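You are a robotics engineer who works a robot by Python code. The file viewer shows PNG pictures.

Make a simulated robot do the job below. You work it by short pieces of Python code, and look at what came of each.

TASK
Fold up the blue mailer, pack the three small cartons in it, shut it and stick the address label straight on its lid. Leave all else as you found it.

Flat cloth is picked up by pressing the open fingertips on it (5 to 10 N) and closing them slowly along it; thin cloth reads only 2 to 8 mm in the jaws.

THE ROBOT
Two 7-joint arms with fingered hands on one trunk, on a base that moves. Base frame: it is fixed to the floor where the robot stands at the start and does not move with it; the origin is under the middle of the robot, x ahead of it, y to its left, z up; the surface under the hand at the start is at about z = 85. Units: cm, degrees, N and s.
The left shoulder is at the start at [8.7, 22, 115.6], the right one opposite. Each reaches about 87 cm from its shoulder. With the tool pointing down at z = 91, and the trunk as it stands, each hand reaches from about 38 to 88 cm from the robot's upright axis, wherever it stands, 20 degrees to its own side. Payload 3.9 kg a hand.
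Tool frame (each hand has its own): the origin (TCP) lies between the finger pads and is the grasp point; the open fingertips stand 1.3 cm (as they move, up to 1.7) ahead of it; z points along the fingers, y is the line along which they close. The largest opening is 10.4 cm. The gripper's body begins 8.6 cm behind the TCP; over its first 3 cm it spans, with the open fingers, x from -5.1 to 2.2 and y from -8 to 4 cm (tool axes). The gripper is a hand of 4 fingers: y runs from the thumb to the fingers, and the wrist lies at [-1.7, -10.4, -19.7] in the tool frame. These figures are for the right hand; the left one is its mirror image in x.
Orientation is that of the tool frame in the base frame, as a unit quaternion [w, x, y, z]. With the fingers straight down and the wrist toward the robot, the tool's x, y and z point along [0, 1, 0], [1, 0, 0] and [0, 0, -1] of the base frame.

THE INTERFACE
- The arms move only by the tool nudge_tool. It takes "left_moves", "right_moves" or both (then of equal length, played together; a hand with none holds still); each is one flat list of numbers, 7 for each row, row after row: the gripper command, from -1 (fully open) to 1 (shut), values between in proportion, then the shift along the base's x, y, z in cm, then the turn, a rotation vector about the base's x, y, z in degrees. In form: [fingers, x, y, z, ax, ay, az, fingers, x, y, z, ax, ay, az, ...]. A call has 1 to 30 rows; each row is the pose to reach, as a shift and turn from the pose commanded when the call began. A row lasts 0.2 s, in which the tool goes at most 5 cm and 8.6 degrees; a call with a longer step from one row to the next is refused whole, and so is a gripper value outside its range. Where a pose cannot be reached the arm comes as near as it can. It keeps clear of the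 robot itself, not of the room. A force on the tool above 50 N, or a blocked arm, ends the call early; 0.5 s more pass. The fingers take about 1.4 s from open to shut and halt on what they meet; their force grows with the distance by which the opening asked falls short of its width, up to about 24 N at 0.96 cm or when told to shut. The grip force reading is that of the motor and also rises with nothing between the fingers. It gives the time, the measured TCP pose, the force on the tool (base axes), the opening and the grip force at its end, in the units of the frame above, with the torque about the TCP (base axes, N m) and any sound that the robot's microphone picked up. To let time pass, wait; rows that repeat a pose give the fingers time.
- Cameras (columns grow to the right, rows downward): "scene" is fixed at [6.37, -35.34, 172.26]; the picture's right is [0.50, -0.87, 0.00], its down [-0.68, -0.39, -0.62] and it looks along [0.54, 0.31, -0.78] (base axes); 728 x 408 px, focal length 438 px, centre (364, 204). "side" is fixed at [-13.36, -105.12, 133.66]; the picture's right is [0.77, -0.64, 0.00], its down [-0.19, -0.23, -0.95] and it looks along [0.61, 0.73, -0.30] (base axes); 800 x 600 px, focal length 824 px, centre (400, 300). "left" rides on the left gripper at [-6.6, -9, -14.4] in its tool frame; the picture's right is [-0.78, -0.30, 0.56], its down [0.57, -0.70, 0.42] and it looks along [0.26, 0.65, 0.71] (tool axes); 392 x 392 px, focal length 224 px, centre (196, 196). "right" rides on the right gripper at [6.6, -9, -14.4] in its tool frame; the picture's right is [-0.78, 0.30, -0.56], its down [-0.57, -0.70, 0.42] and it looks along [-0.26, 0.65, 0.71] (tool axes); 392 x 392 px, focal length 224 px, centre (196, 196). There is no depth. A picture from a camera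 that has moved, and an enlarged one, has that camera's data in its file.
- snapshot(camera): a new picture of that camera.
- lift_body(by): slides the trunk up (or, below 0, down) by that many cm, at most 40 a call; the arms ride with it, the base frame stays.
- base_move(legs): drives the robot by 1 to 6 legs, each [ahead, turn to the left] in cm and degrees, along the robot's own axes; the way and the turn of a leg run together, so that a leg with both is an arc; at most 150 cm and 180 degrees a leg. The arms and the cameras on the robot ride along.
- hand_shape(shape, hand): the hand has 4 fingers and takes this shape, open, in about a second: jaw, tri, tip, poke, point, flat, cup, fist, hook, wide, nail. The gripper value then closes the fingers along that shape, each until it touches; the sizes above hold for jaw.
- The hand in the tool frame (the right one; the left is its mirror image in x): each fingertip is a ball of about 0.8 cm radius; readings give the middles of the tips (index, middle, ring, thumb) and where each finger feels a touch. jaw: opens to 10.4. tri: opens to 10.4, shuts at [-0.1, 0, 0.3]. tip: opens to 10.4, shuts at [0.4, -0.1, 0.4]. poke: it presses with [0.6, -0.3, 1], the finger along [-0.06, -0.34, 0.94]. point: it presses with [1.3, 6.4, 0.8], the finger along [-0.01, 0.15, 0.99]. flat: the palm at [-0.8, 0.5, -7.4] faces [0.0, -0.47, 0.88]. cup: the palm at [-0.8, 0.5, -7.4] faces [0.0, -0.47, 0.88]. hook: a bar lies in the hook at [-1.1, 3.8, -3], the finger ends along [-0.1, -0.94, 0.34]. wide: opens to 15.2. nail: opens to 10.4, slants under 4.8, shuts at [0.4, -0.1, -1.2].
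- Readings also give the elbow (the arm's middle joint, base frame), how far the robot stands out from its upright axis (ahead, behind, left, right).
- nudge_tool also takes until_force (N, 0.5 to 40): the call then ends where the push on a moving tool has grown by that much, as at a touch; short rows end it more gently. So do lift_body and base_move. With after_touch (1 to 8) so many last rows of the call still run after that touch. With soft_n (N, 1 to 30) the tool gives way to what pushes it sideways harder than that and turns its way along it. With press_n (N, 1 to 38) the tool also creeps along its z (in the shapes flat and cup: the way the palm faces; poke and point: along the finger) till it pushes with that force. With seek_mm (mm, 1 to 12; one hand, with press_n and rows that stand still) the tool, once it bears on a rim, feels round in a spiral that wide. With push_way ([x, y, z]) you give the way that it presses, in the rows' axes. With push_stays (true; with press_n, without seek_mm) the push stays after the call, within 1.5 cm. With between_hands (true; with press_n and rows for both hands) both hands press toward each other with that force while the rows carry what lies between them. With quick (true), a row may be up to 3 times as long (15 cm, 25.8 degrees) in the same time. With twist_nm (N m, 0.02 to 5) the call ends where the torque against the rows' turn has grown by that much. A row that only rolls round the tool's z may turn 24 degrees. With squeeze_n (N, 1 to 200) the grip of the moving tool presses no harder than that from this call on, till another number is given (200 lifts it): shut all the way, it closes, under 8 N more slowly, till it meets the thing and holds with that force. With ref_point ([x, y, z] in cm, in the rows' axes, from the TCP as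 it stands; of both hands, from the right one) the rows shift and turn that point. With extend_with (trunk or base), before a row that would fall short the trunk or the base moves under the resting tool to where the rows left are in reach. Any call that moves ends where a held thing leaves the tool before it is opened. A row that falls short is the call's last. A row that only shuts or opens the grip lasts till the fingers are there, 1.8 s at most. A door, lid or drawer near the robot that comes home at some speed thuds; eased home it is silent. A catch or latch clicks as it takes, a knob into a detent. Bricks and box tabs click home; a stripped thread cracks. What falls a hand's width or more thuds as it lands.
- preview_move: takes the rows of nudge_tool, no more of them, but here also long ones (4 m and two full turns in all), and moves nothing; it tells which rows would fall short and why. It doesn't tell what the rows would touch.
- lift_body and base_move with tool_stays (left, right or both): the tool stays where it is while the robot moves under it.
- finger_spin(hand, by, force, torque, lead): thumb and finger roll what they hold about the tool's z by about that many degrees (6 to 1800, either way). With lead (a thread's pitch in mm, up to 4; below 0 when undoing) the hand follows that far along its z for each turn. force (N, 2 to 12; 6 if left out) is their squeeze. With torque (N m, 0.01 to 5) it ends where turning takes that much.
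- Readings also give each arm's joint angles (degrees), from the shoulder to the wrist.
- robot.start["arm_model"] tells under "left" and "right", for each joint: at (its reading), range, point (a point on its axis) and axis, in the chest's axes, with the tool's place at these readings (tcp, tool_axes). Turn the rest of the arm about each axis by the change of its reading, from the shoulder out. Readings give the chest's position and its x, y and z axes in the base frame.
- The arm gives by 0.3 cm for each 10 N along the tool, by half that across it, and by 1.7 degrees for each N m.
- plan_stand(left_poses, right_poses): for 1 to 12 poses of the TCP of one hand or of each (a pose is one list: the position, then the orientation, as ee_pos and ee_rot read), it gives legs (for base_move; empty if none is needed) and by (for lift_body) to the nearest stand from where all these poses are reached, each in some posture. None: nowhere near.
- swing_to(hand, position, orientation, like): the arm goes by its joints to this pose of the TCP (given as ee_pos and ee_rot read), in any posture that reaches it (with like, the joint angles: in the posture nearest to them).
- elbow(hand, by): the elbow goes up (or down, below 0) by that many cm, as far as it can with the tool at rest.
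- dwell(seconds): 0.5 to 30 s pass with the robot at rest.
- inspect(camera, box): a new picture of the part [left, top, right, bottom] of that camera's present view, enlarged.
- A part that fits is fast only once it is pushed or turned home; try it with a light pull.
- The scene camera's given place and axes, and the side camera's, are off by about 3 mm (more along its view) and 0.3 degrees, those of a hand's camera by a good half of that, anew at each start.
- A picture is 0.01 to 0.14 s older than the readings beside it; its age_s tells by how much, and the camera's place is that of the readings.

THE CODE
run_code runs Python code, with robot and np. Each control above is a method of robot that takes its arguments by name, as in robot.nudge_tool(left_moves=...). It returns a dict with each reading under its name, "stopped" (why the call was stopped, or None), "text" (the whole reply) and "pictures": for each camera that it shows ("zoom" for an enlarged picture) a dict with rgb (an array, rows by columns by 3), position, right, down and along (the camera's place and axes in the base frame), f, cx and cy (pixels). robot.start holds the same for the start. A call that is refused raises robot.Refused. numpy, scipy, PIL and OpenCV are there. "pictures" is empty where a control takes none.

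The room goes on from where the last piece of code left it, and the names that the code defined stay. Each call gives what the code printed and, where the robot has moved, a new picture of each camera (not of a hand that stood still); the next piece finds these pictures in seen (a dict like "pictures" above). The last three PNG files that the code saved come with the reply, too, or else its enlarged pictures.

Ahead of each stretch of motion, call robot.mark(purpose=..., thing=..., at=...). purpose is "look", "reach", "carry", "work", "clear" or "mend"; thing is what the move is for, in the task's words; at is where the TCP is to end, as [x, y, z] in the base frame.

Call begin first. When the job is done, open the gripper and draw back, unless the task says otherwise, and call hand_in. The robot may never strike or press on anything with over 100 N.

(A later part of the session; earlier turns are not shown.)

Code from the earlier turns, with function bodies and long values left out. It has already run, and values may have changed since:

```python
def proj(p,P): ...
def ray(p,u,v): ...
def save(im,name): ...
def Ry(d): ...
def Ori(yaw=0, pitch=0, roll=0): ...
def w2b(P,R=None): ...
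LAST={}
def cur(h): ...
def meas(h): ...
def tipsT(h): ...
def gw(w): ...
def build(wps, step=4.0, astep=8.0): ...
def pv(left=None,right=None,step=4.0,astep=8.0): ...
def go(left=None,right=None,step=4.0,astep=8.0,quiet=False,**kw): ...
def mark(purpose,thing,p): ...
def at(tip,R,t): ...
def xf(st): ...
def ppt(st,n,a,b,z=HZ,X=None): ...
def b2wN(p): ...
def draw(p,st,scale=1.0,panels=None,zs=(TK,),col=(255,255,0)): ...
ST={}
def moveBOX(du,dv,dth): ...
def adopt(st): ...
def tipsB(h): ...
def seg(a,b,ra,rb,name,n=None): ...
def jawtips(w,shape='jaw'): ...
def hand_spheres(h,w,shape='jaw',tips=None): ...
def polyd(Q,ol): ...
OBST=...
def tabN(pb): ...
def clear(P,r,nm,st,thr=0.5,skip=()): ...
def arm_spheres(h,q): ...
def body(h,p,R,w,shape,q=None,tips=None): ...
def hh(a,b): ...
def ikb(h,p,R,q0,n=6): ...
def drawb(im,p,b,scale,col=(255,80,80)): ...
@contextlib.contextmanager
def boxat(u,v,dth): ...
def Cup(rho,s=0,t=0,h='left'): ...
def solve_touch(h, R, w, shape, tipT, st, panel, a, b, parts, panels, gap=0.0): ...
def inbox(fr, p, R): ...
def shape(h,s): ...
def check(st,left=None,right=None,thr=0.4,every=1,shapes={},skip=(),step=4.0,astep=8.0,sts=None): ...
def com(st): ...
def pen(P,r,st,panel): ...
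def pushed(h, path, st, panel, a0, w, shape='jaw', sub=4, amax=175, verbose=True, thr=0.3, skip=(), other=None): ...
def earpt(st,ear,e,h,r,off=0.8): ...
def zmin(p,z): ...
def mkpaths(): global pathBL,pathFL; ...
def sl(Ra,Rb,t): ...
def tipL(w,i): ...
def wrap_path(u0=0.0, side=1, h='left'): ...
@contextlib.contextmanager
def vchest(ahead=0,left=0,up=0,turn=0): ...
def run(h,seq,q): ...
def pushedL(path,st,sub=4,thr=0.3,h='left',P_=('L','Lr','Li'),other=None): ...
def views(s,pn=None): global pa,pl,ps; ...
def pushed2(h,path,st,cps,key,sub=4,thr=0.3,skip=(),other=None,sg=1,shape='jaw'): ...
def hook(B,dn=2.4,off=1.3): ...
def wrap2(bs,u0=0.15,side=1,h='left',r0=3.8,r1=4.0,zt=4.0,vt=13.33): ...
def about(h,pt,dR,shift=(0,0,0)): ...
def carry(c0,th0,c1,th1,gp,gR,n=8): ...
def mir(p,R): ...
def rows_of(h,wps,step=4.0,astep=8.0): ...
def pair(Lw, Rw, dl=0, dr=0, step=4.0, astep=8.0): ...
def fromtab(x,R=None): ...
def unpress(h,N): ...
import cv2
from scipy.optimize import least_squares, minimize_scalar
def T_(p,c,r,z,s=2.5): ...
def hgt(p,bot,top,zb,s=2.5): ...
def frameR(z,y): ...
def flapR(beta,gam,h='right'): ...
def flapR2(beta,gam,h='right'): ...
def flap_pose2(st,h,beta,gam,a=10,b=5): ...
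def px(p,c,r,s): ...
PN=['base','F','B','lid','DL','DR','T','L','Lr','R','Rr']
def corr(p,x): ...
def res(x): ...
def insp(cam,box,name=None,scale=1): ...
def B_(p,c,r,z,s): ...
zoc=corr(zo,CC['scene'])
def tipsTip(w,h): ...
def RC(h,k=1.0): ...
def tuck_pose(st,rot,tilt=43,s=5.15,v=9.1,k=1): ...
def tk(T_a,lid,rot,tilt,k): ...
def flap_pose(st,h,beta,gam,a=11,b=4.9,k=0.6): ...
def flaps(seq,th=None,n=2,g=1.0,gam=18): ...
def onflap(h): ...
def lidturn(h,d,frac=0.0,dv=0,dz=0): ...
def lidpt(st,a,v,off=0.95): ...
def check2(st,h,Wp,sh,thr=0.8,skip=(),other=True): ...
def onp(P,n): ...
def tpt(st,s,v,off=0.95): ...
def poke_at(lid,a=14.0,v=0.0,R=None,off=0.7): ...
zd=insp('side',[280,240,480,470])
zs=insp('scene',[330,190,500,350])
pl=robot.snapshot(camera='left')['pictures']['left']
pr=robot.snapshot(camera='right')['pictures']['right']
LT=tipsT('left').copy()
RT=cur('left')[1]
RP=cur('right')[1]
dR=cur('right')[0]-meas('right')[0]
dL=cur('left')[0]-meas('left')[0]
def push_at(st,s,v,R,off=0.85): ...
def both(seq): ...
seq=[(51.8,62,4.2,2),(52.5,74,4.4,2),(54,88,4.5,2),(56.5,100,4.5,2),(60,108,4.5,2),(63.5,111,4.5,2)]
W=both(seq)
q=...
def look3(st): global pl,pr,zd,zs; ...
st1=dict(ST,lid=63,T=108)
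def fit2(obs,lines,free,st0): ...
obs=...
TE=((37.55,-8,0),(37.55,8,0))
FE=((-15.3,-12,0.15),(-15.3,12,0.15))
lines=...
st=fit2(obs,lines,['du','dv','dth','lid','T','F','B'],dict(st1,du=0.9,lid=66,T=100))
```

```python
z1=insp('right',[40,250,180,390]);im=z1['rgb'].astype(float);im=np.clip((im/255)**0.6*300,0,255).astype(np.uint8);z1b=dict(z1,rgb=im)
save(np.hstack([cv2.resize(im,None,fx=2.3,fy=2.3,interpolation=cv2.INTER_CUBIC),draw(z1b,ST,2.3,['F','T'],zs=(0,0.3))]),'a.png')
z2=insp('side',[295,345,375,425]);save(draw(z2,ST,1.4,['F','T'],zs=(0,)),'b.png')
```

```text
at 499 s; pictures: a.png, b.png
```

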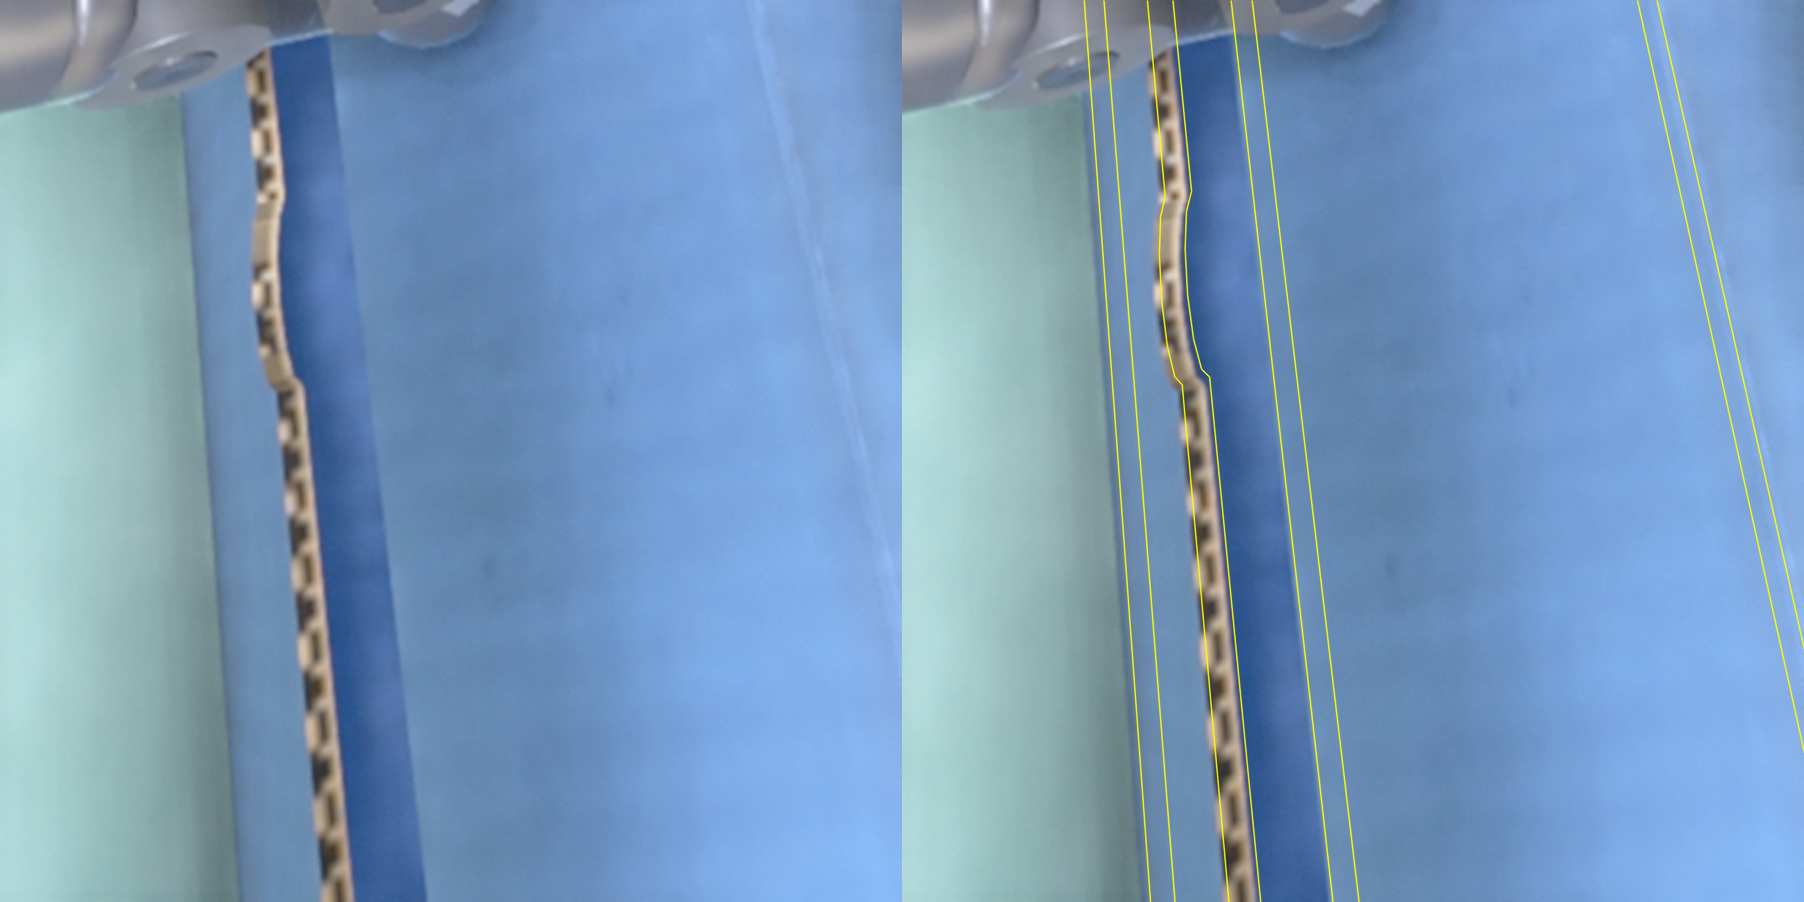

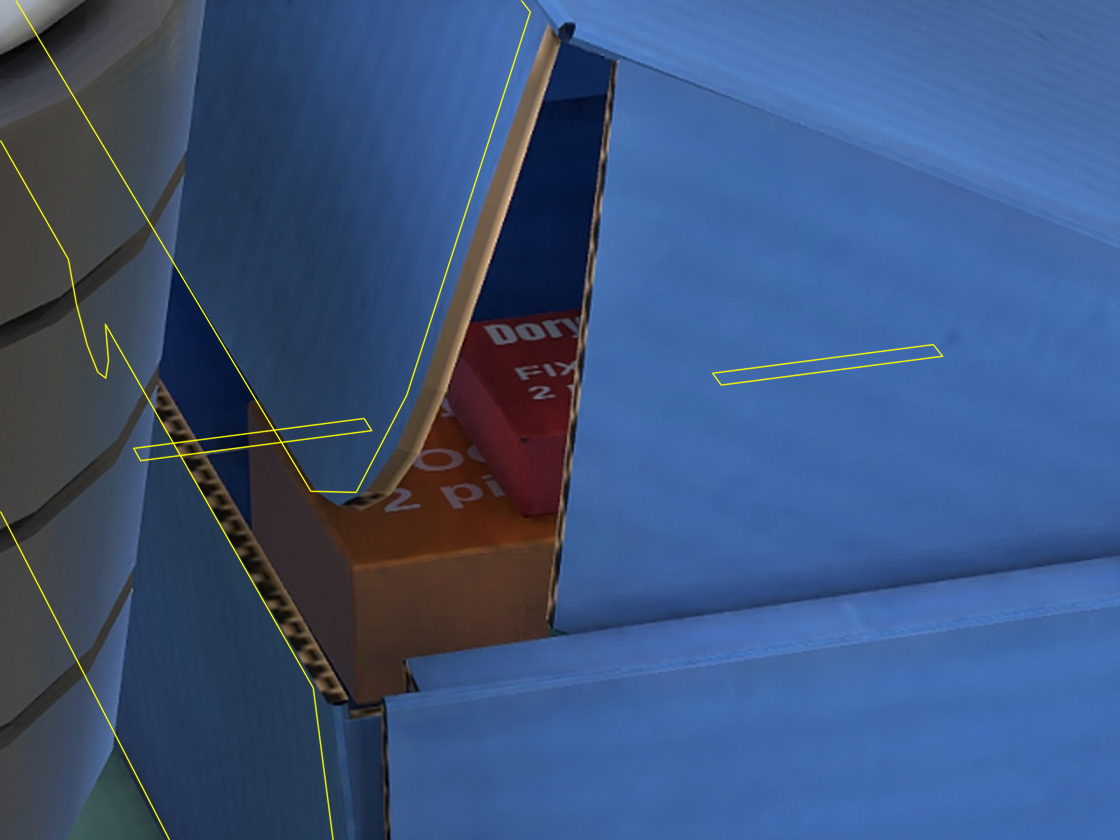

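```python
pL,RT=cur('left');pR,RP=cur('right');HG=ppt(ST,'lid',15.35,0);f0=tipsB('right')[0]
def arcR(d,f0=None):
    q=HG+Ry(-d)@(F0-HG);return PR0+(q-F0)
F0=f0.copy();PR0=pR.copy()
Lw=[(pL+[0.15,0,-0.7],RT,1.0,2),(pL+[0.15,0,-1.2],RT,1.0,2),(pL+[0.0,0,-1.3],RT,1.0,2)]
Rw=[(arcR(2.2),RP,-1.0,2),(arcR(5),RP,-1.0,2),(arcR(8.3),RP,-1.0,2)]
print(clear(*body('left',Lw[-1][0],RT,0,'tip',None,tipsT('left')),dict(ST,lid=72,T=101),1.0))
r=go(left=Lw,right=Rw,until_force=6)
st1=dict(ST,lid=72,T=100);look3(st1)
```

```text
{('index2', 'T'): 0.8, ('index3', 'T'): -0.1, ('thumb3', 'T'): 0.4}
t 500.3 stopped: None
left p [-8.59  2.97 10.22] F [-2.2  0.  -0.9] w 0.02 g 9.8 q [ 22  39 -69 125 -56 -83 105]
    tips [[-8.25, 2.37, 10.27], [-13.62, 4.29, 13.05], [-14.52, 5.99, 12.72], [-8.73, 3.01, 9.6]]
right p [-3.17  1.21 12.82] F [ 1.6 -1.   4.1] w 0.0 g 0.1 q [ 60  52 -55 122  58 -64  36]
    tips [[-3.69, 1.8, 12.57], [-2.75, -0.05, 17.32], [-1.47, -1.45, 18.13], [-4.02, 1.05, 16.78]]
  > right_touch : [[1.21, 0.42, 1.16], None, None, None]
  > left joints allow a turn about the tool's z of : [180.0, -70.0]
  > right joints allow a turn about the tool's z of : [130.0, -200.0]
at 500 s; pictures: scene, right, left, side, c.png, a.png, b.png
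```

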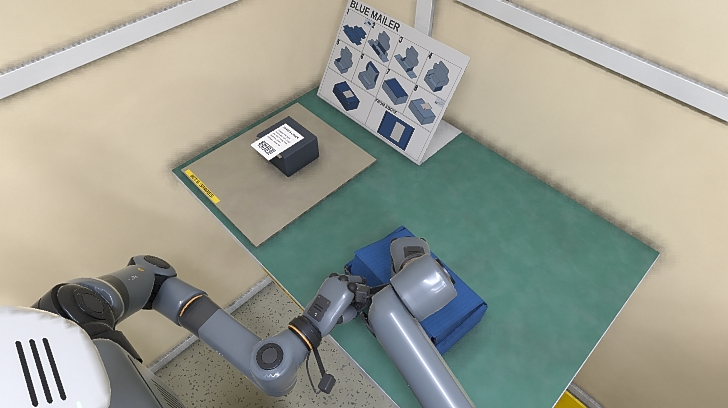

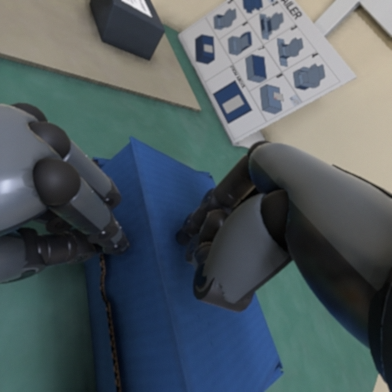

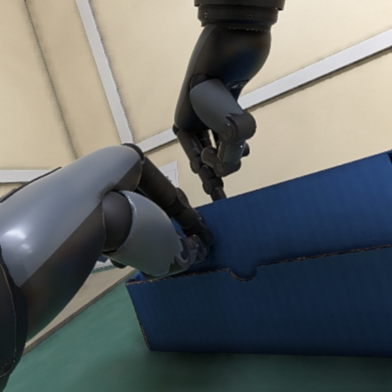

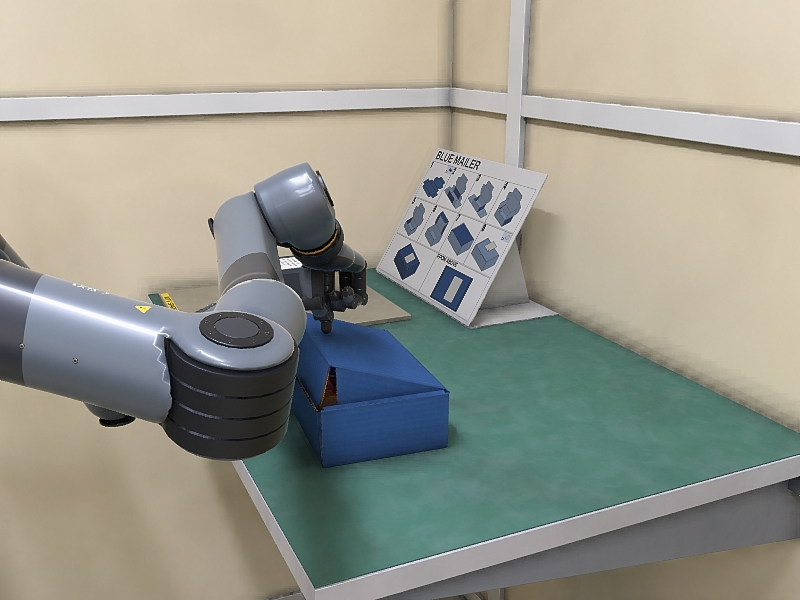

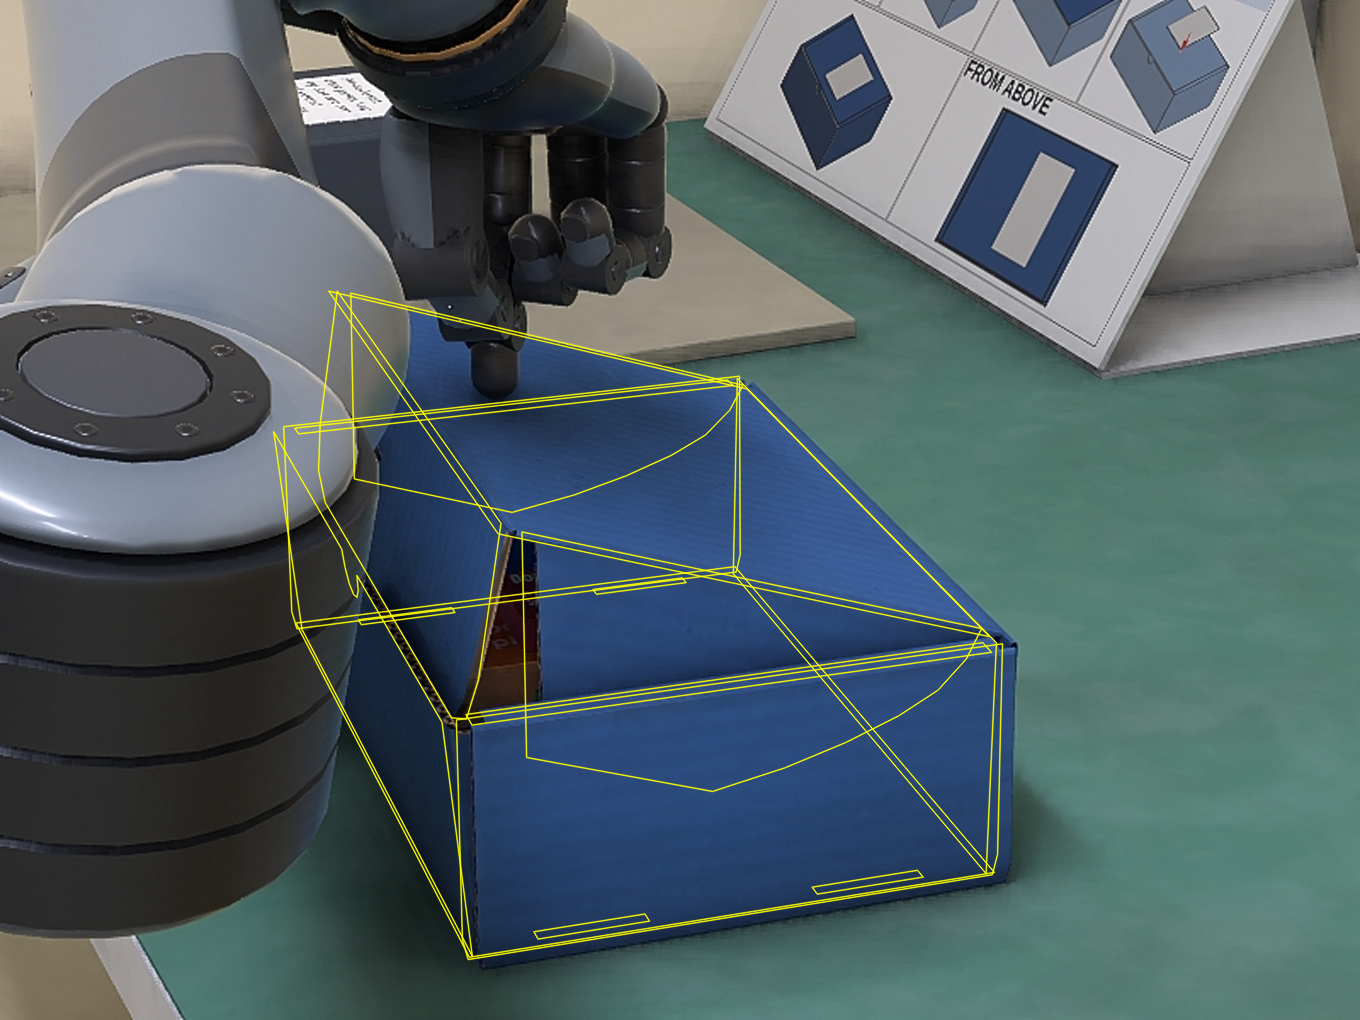

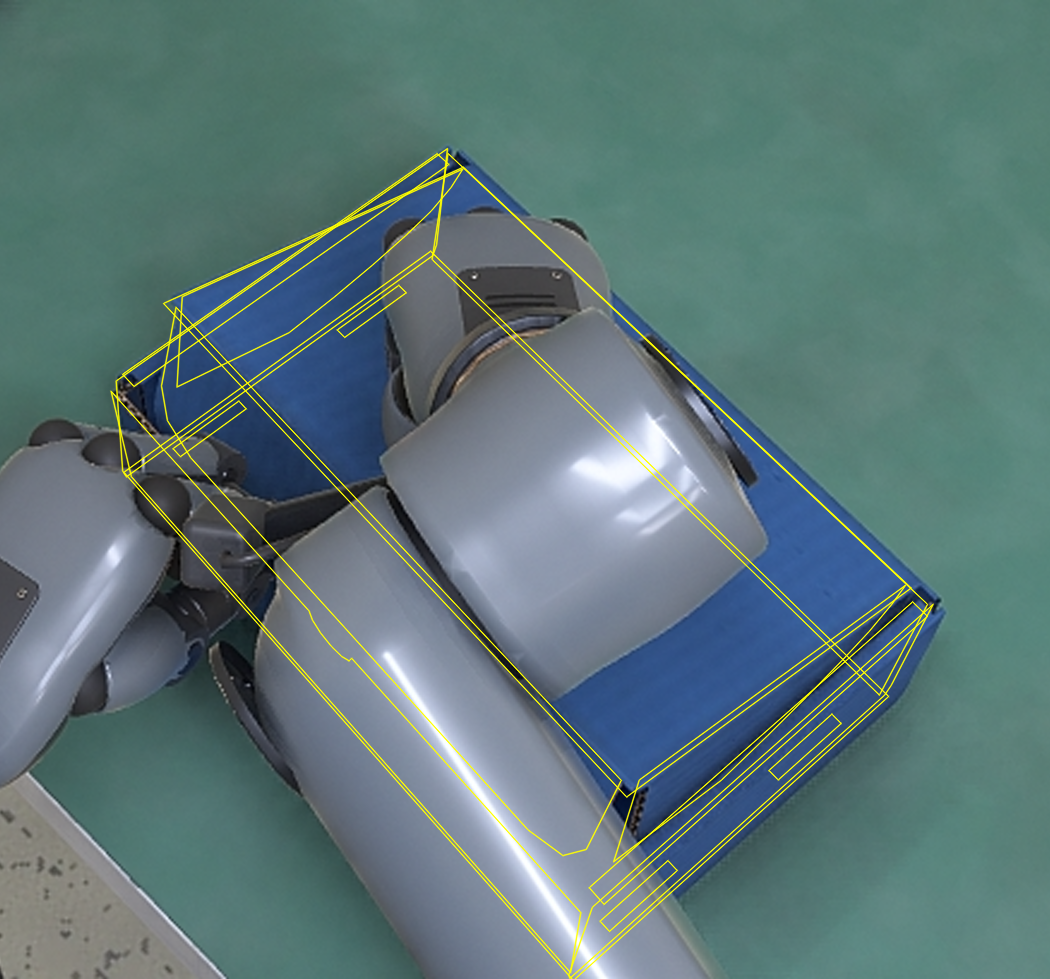

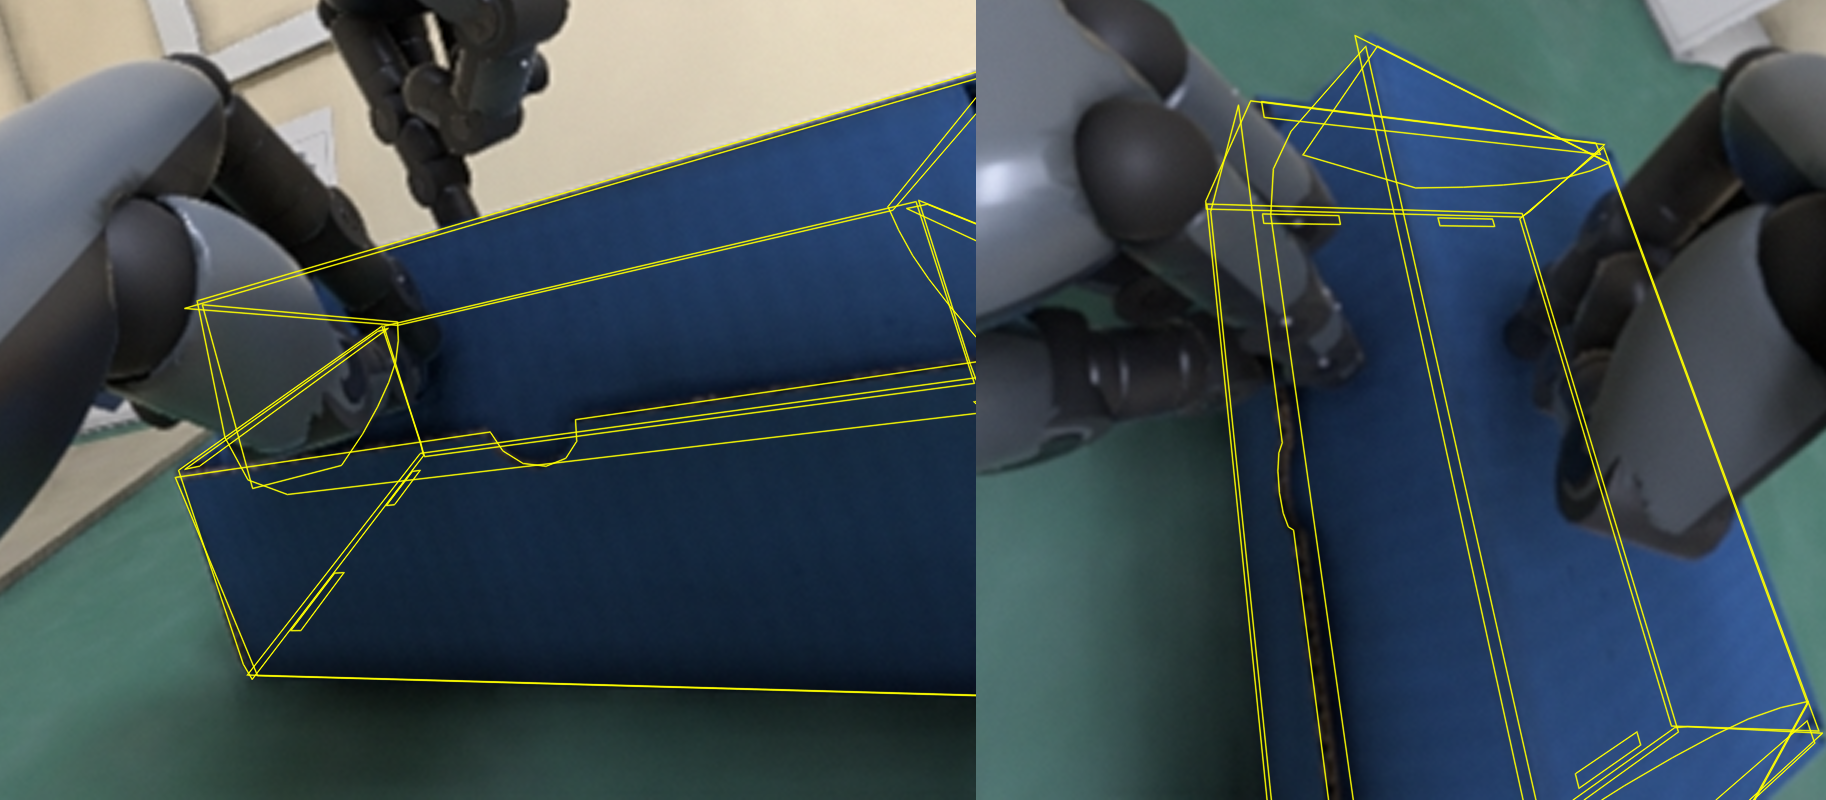

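```python
moveBOX(0.25,0,0)
pL,RT=cur('left');pR,RP=cur('right');ST.update(lid=72,T=99);HG=ppt(ST,'lid',15.35,0);F0=tipsB('right')[0].copy();PR0=pR.copy()
rad=np.linalg.norm((F0-HG)[[0,2]]);print(F0,rad,[ (HG+Ry(-d)@(F0-HG)).round(2).tolist() for d in(17,19,21)])
Lw=[(pL+[-1.2,0.3,0.6],RT,1.0,2),(pL+[-2.2,3,2.5],RT,1.0,3),(pL+[-2.2,7,3.5],RT,1.0,4)]
Rw=[(arcR(1),RP,-1.0,2),(arcR(5),RP,-1.0,2),(arcR(9),RP,-1.0,2),(arcR(13),RP,-1.0,2),(arcR(16),RP,-1.0,1)]
mark('work','lid of the blue mailer',arcR(20))
r=go(**pair(Lw,Rw),until_force=9)
if not r['stopped']:
    r=go(right=[(arcR(18),RP,-1.0,2),(arcR(21),RP,-1.0,4)],until_force=4)
st1=dict(ST,lid=91,T=89);look3(st1)
```

```text
[-3.93724952  1.7951811  12.5682864 ] 13.049745601027286 [[-4.88, 1.8, 8.83], [-4.92, 1.8, 8.37], [-4.94, 1.8, 7.92]]
t 504.4 stopped: None
left p [-10.81  10.    13.72] F [-0.5 -0.1 -0.1] w 0.02 g 10.0 q [ 16  56 -62 139 -52 -80 108]
    tips [[-10.4, 9.39, 13.79], [-15.85, 11.33, 16.54], [-16.74, 13.04, 16.21], [-10.96, 10.04, 13.1]]
right p [-4.17  1.26  9.33] F [ 1.1 -0.1  2. ] w 0.0 g 0.1 q [ 56  52 -58 123  52 -62  37]
    tips [[-4.5, 1.83, 8.89], [-3.75, -0.01, 13.83], [-2.46, -1.41, 14.64], [-5.07, 1.17, 13.38]]
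  > right_touch : [[1.21, 0.57, 1.2], None, None, None]
  > left joints allow a turn about the tool's z of : [360.0, -90.0]
  > right joints allow a turn about the tool's z of : [130.0, -200.0]
t 505.8 stopped: None
left p [-10.9    9.94  13.75] F [-0.1  0.6 -0.6] w 0.02 g 9.5 q [ 16  57 -62 139 -52 -80 108]
    tips [[-10.49, 9.33, 13.82], [-15.94, 11.28, 16.57], [-16.83, 12.98, 16.24], [-11.04, 9.98, 13.13]]
right p [-4.34  1.42  8.27] F [0.1 0.1 5.4] w 0.0 g 0.1 q [ 55  51 -59 123  51 -62  37]
    tips [[-4.67, 1.99, 7.83], [-3.93, 0.15, 12.77], [-2.64, -1.24, 13.58], [-5.25, 1.33, 12.31]]
  > right_touch : [[1.04, 0.67, 1.22], None, None, None]
  > right joints allow a turn about the tool's z of : [130.0, -200.0]
at 506 s; pictures: scene, right, left, side, c.png, a.png, b.png
```

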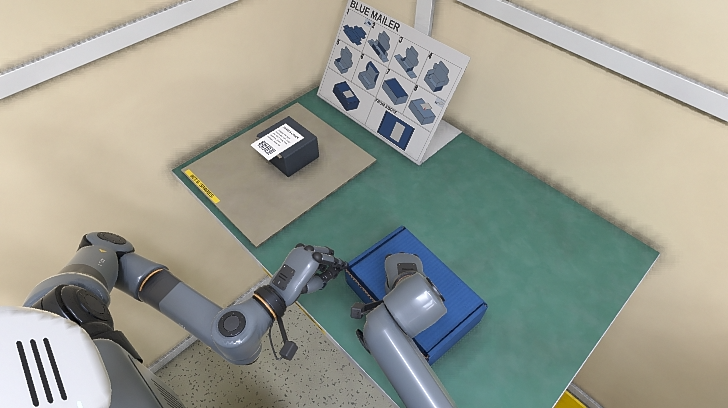

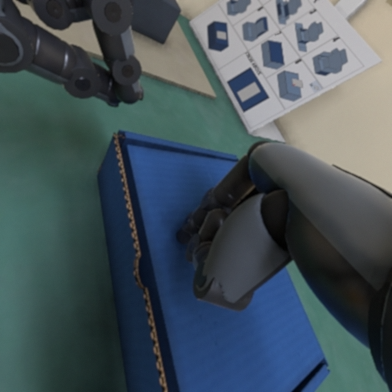

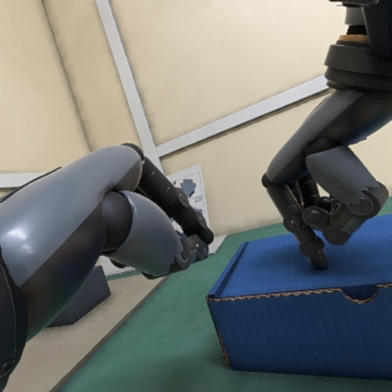

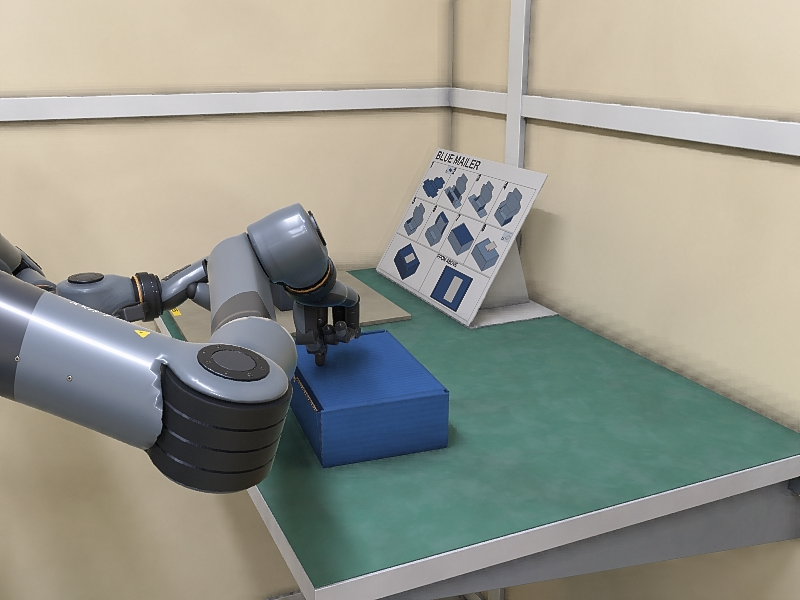

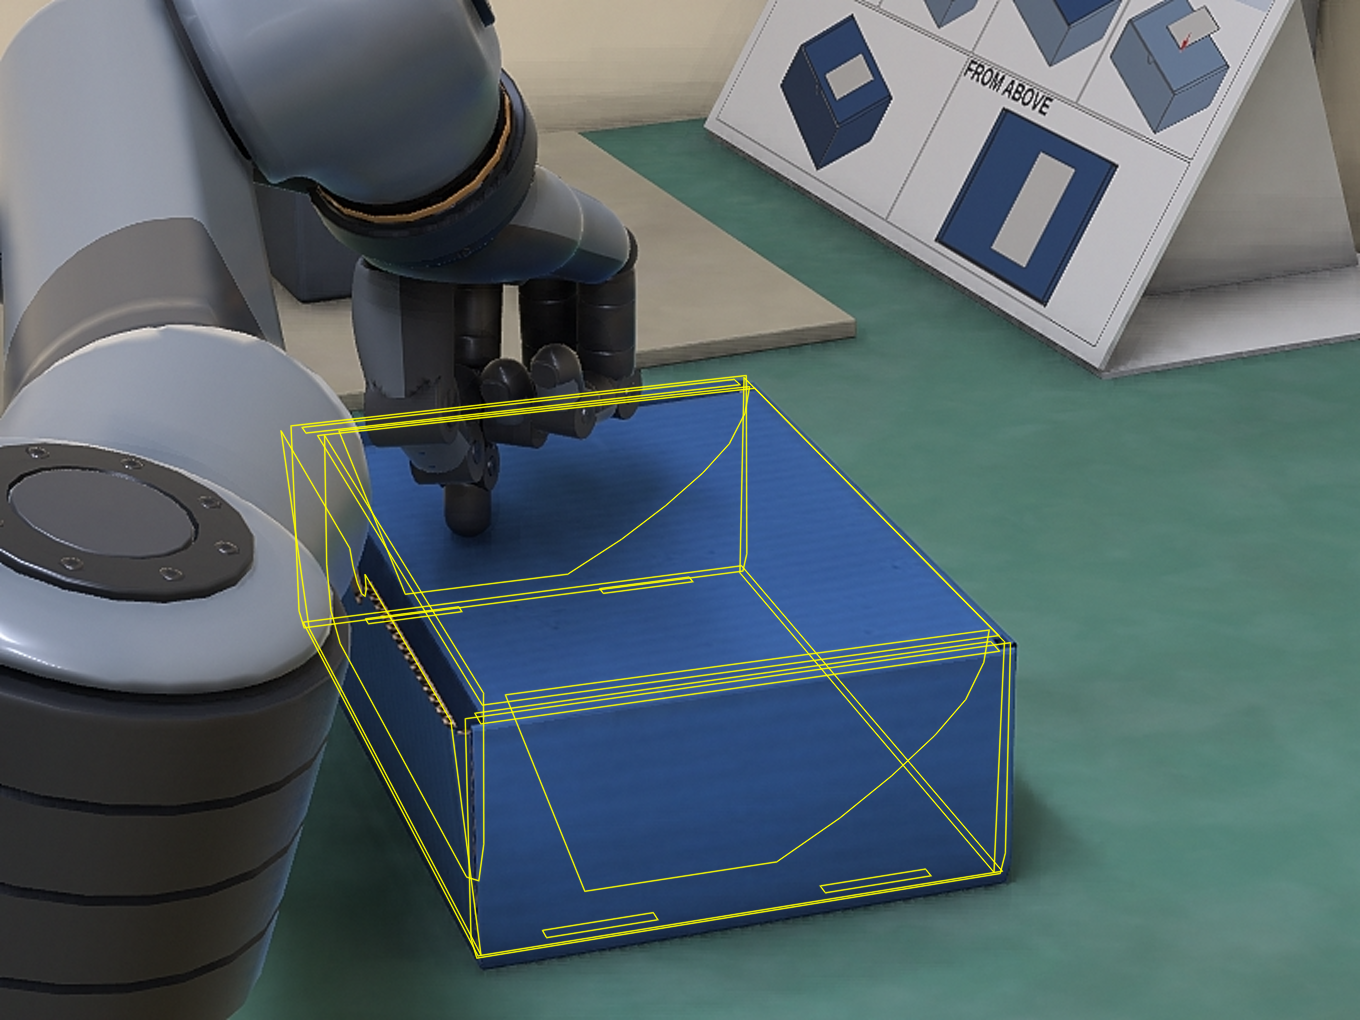

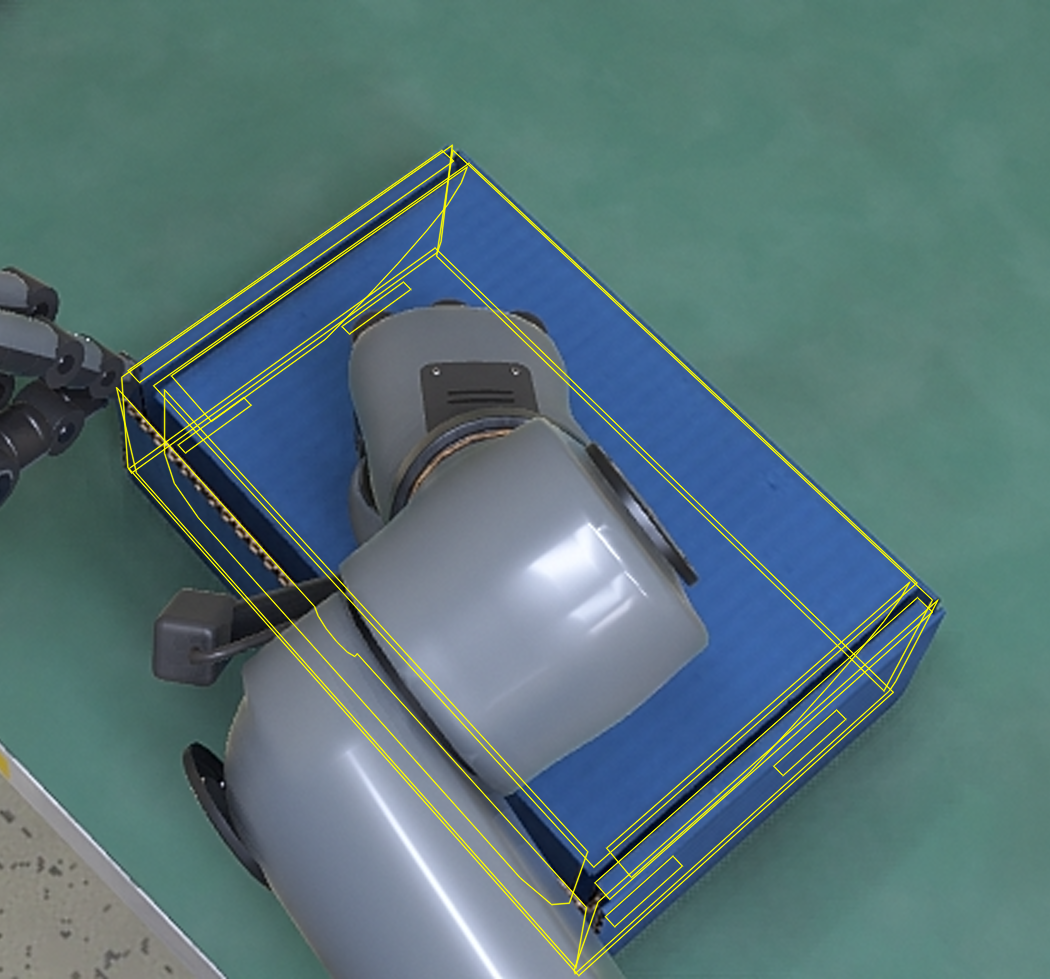

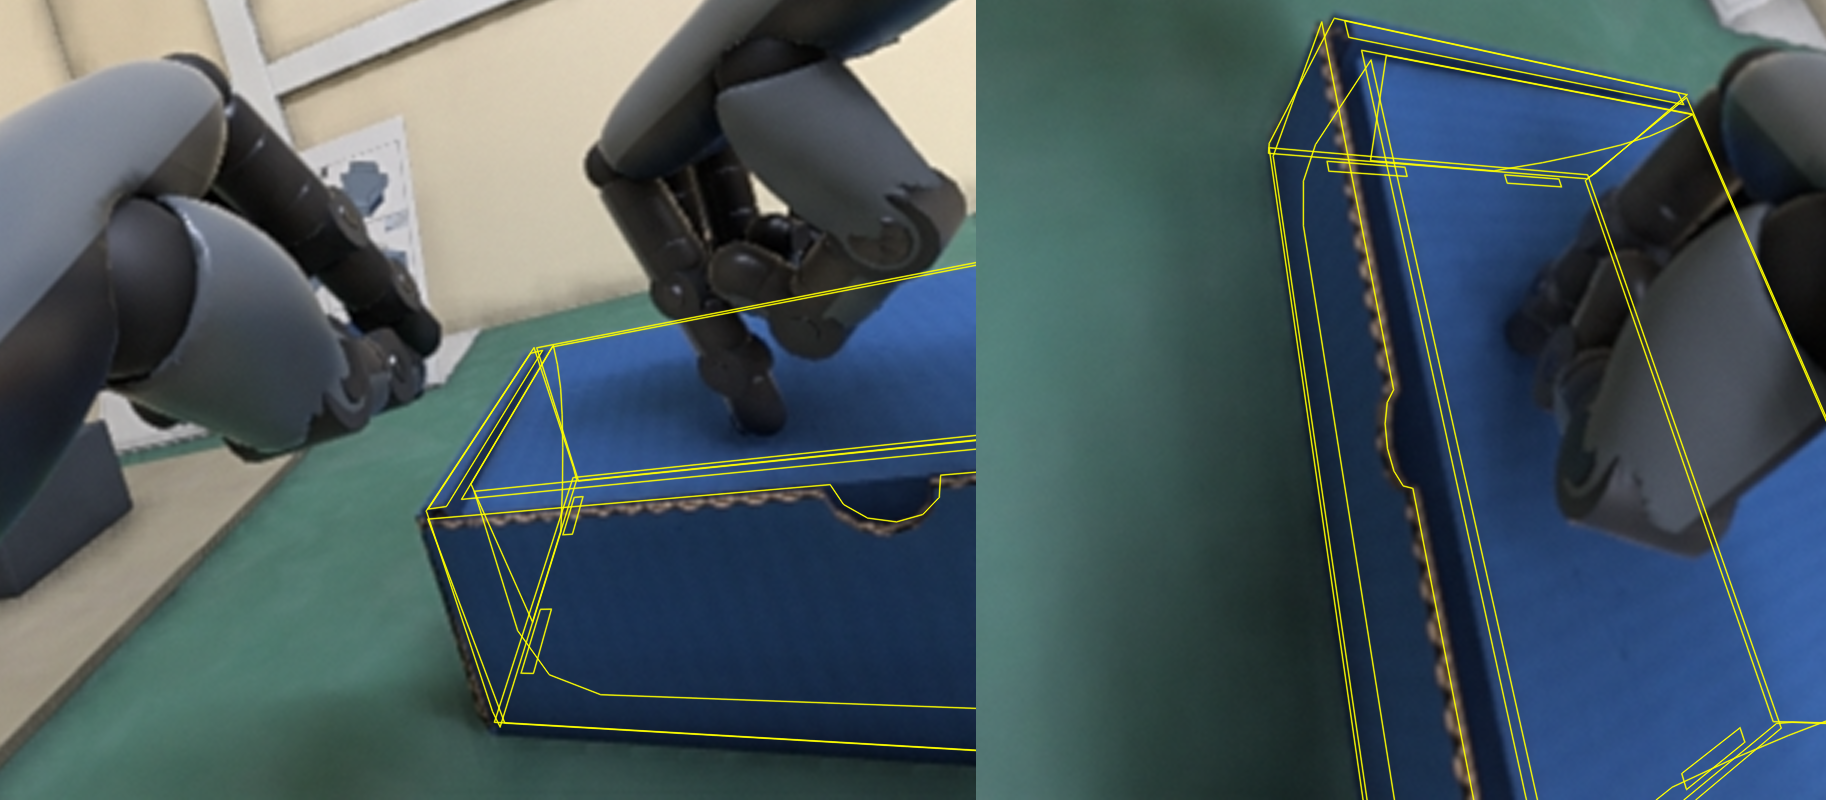

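```python
LC=np.array([T_(zoc,*c,8.95) for c in((324,429),(520,596),(901,351),(702,199))]);print(LC.round(2))
ST.update(lid=91,T=88,B=88)
OBST['disp']=([-1.0,48.3,0],[10,60.3,8.9]);OBST['lip']=([-1.9,49.3,8.35],[-1,59.5,8.7]);OBST['label']=([-4.3,50.6,8.9],[7.2,58.3,9.0])
for pitch in(66,70,74):
    P,Q=fromtab(np.array([-3.5,54.45,9.1]),Ori(0,pitch));qq,ep,er=ikb('left',P,Q,np.array([-18,49,9,103,43,11,7.]));print(pitch,qq.round(),round(ep,1),clear(*body('left',P,Q,3,'jaw',qq),ST,3.0))
RLb=Ori(0,70);pPre,RPre=fromtab(np.array([-9.0,54.45,9.8]),RLb);p0,R0_=cur('left')
Lw=[(fromtab(np.array([-7.5,21,14.5])),sl(R0_,RPre,0.15),1.0,3),(fromtab(np.array([-6.5,31,14])),sl(R0_,RPre,0.4),gw(1),3),(fromtab(np.array([-9.5,44,11.5])),sl(R0_,RPre,0.8),gw(3),4),(pPre,RPre,gw(4),3)]
def trace(h,Wp,sh,st,thr=1.5,skip=()):
    rows=build({h:Wp},4,8)[h];q=np.array(LAST[h+'_joint angles'])
    for i,(P,Q,g_) in enumerate(rows):
        p,R=w2b(P,Q);q,ep,er=ikb(h,p,R,q);w=10.4*(1-g_)/2
        print(i,tabN(p).round(1),q.round(),round(ep,1),clear(*body(h,p,R,w,sh,q,tipsTip(w,h) if sh=='tip' else None),st,thr,skip))
trace('left',Lw,'tip',ST);r=pv(left=Lw)
```

```text
[[-3.92 57.6   8.95]
 [-3.92 50.    8.95]
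 [ 7.5  50.11  8.95]
 [ 7.47 57.69  8.95]]
66 [-19.  48.   8. 103.  42.  16.   6.] 0.0 {('middle3', 'disp'): 1.6, ('ring3', 'disp'): 2.0, ('index3', 'disp'): 1.7, ('thumb3', 'disp'): 2.4, ('middle3', 'label'): 1.2, ('index2', 'label'): 2.5, ('ring3', 'label'): 1.4, ('ring2', 'label'): 2.8, ('thumb2', 'label'): 2.0, ('middle2', 'label'): 2.6, ('index3', 'label'): 1.2, ('thumb3', 'label'): 1.3, ('middle3', 'lip'): 1.5, ('ring3', 'lip'): 1.8, ('index3', 'lip'): 1.5, ('thumb3', 'lip'): 2.0}
70 [-18.  47.   6. 101.  42.  22.   6.] 0.0 {('fore', 'tray'): 2.4, ('camera', 'tray'): 2.0, ('wrist', 'tray'): 2.2, ('middle3', 'disp'): 1.8, ('ring3', 'disp'): 2.1, ('index3', 'disp'): 1.8, ('thumb3', 'disp'): 2.3, ('fore', 'table'): 2.4, ('camera', 'table'): 2.6, ('wrist', 'table'): 2.4, ('middle3', 'label'): 1.3, ('index2', 'label'): 2.5, ('ring3', 'label'): 1.5, ('ring2', 'label'): 2.8, ('thumb2', 'label'): 2.1, ('middle2', 'label'): 2.6, ('index3', 'label'): 1.3, ('thumb3', 'label'): 1.3, ('middle3', 'lip'): 1.7, ('ring3', 'lip'): 1.9, ('index3', 'lip'): 1.6, ('thumb3', 'lip'): 1.9}
74 [-17.  47.   5.  98.  42.  28.   5.] 0.0 {('flange', 'tray'): 2.5, ('camera', 'tray'): 0.7, ('fore', 'tray'): 1.3, ('bracket', 'tray'): 2.4, ('wrist', 'tray'): 0.9, ('middle3', 'disp'): 1.9, ('ring3', 'disp'): 2.2, ('index3', 'disp'): 1.9, ('thumb3', 'disp'): 2.1, ('fore', 'table'): 1.1, ('camera', 'table'): 1.4, ('wrist', 'table'): 1.1, ('middle3', 'label'): 1.4, ('index2', 'label'): 2.5, ('ring3', 'label'): 1.5, ('ring2', 'label'): 2.8, ('thumb2', 'label'): 2.1, ('middle2', 'label'): 2.6, ('index3', 'label'): 1.4, ('thumb3', 'label'): 1.3, ('middle3', 'lip'): 1.8, ('ring3', 'lip'): 2.0, ('index3', 'lip'): 1.7, ('thumb3', 'lip'): 1.8}
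0 [-11.2  16.2  13.9] [ 10.  58. -54. 138. -50. -73. 107.] 0.0 {}
1 [-9.3 18.6 14.2] [  6.  60. -46. 136. -49. -66. 108.] 0.0 {}
2 [-7.5 21.  14.5] [  2.  60. -39. 134. -49. -60. 108.] 0.0 {}
3 [-7.2 24.3 14.3] [ -5.  63. -31. 132. -51. -53. 112.] 0.0 {}
4 [-6.8 27.7 14.2] [-12.  63. -22. 129. -56. -45. 117.] 0.0 {}
5 [-6.5 31.  14. ] [-18.  60. -13. 126. -61. -37. 121.] 0.0 {}
6 [-7.3 34.2 13.4] [-24.  55.  -4. 122. -73. -27. 130.] 0.0 {}
7 [-8.  37.5 12.7] [-29.  54.   4. 119. -89. -22. 147.] 0.0 {}
8 [-8.8 40.8 12.1] [-34.  66.   5. 115. -95. -31. 162.] 0.0 {}
9 [-9.5 44.  11.5] [-38.  79.   3. 110. -94. -43. 169.] 0.1 {}
10 [-9.3 47.5 10.9] [-38.  90.  -3. 104. -91. -54. 169.] 0.6 {}
11 [-9.2 51.  10.4] [-33.  96. -12.  97. -90. -60. 169.] 1.0 {}
12 [-9.  54.5  9.8] [-25.  98. -22.  91. -91. -64. 169.] 1.4 {}
13 rows: left hand would fall short: row 11, 12, 13 (row 11: joint 7 at its end (1 is at the shoulder); short by 2.8 cm and 1.0 degrees; another posture of the arm reaches the last pose; with extend_with the robot looks for a place from which the rows are in reach)
at 506 s; pictures: scene, side
```

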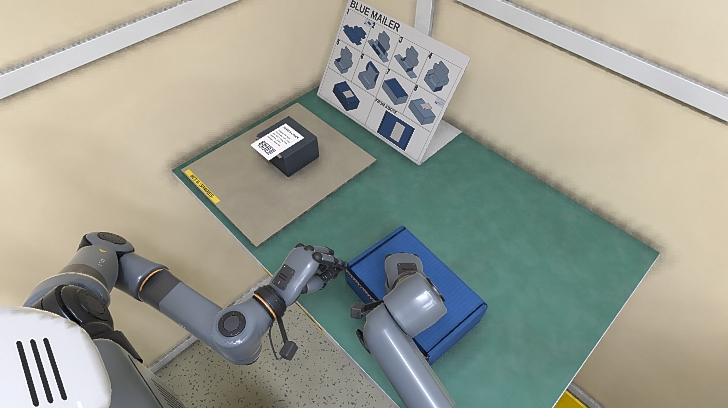

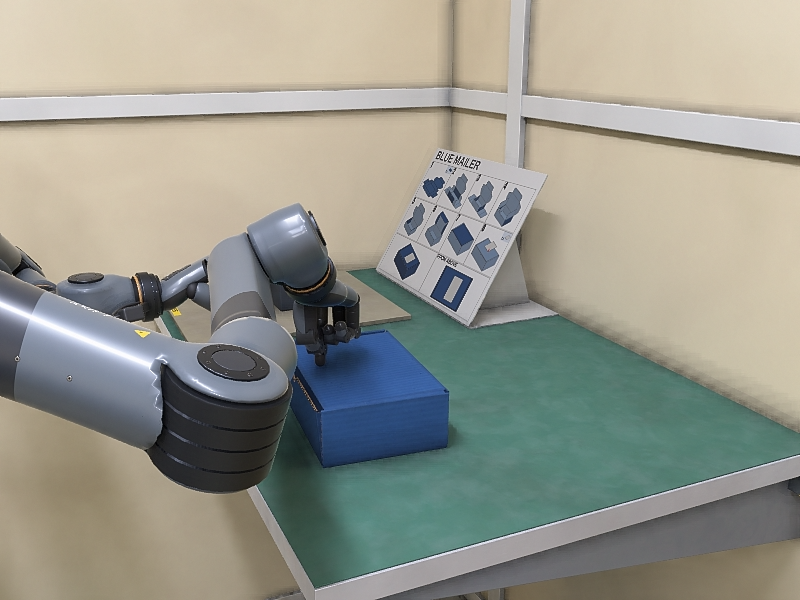

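```python
RLb=Ori(0,69);pPre,RPre=fromtab(np.array([-9.0,54.3,9.8]),RLb)
def tw(p,R,g,n): return (*fromtab(np.array(p,float),R),g,n)
Lw=[tw([-6.5,21,15],Ori(-3,42,-10),1.0,3),tw([-4,31,15],Ori(-8,32,0),gw(1),3),tw([-7,42,14.5],Ori(-6,36,0),gw(3),3),tw([-9.5,51,12.5],Ori(-2,50,0),gw(3),3),(pPre,RPre,gw(4),3)]
trace('left',Lw,'tip',ST);r=pv(left=Lw)
```

```text
0 [-10.8  16.2  14.1] [ 12.  62. -52. 141. -42. -70. 104.] 0.0 {}
1 [-8.7 18.6 14.5] [  9.  67. -42. 141. -31. -61. 100.] 0.0 {}
2 [-6.5 21.  15. ] [  9.  74. -36. 139. -20. -53.  99.] 0.0 {}
3 [-5.7 24.3 15. ] [  6.  83. -29. 138. -13. -46.  98.] 0.0 {}
4 [-4.8 27.7 15. ] [  1.  92. -23. 135.  -7. -37.  98.] 0.0 {}
5 [-4. 31. 15.] [ -4. 100. -17. 130.  -2. -29.  98.] 0.0 {}
6 [-5.  34.7 14.8] [-28.  96.   6. 128.  -6. -23.  98.] 0.0 {}
7 [-6.  38.3 14.7] [-36.  88.  14. 126.  -4. -19.  88.] 0.0 {}
8 [-7.  42.  14.5] [-41.  82.  19. 124.  -4. -13.  85.] 0.0 {}
9 [-7.8 45.  13.8] [-39.  72.  18. 121. -10.  -8.  82.] 0.0 {}
10 [-8.7 48.  13.2] [-37.  62.  17. 118. -15.  -2.  78.] 0.0 {}
11 [-9.5 51.  12.5] [-34.  53.  19. 113. -17.   4.  74.] 0.0 {}
12 [-9.3 52.1 11.6] [-29.  42.  19. 109. -20.  11.  68.] 0.0 {}
13 [-9.2 53.2 10.7] [-24.  33.  20. 104. -21.  18.  61.] 0.0 {}
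14 [-9.  54.3  9.8] [-19.  26.  22.  99. -21.  26.  55.] 0.0 {}
15 rows: left hand would fall short: row 10, 11, 12, 13, 14, 15 (row 10: joint 3 at its end (1 is at the shoulder); short by 2.2 cm and 3.0 degrees; another posture of the arm reaches the last pose; with extend_with the robot looks for a place from which the rows are in reach)
at 506 s; pictures: scene, side
```

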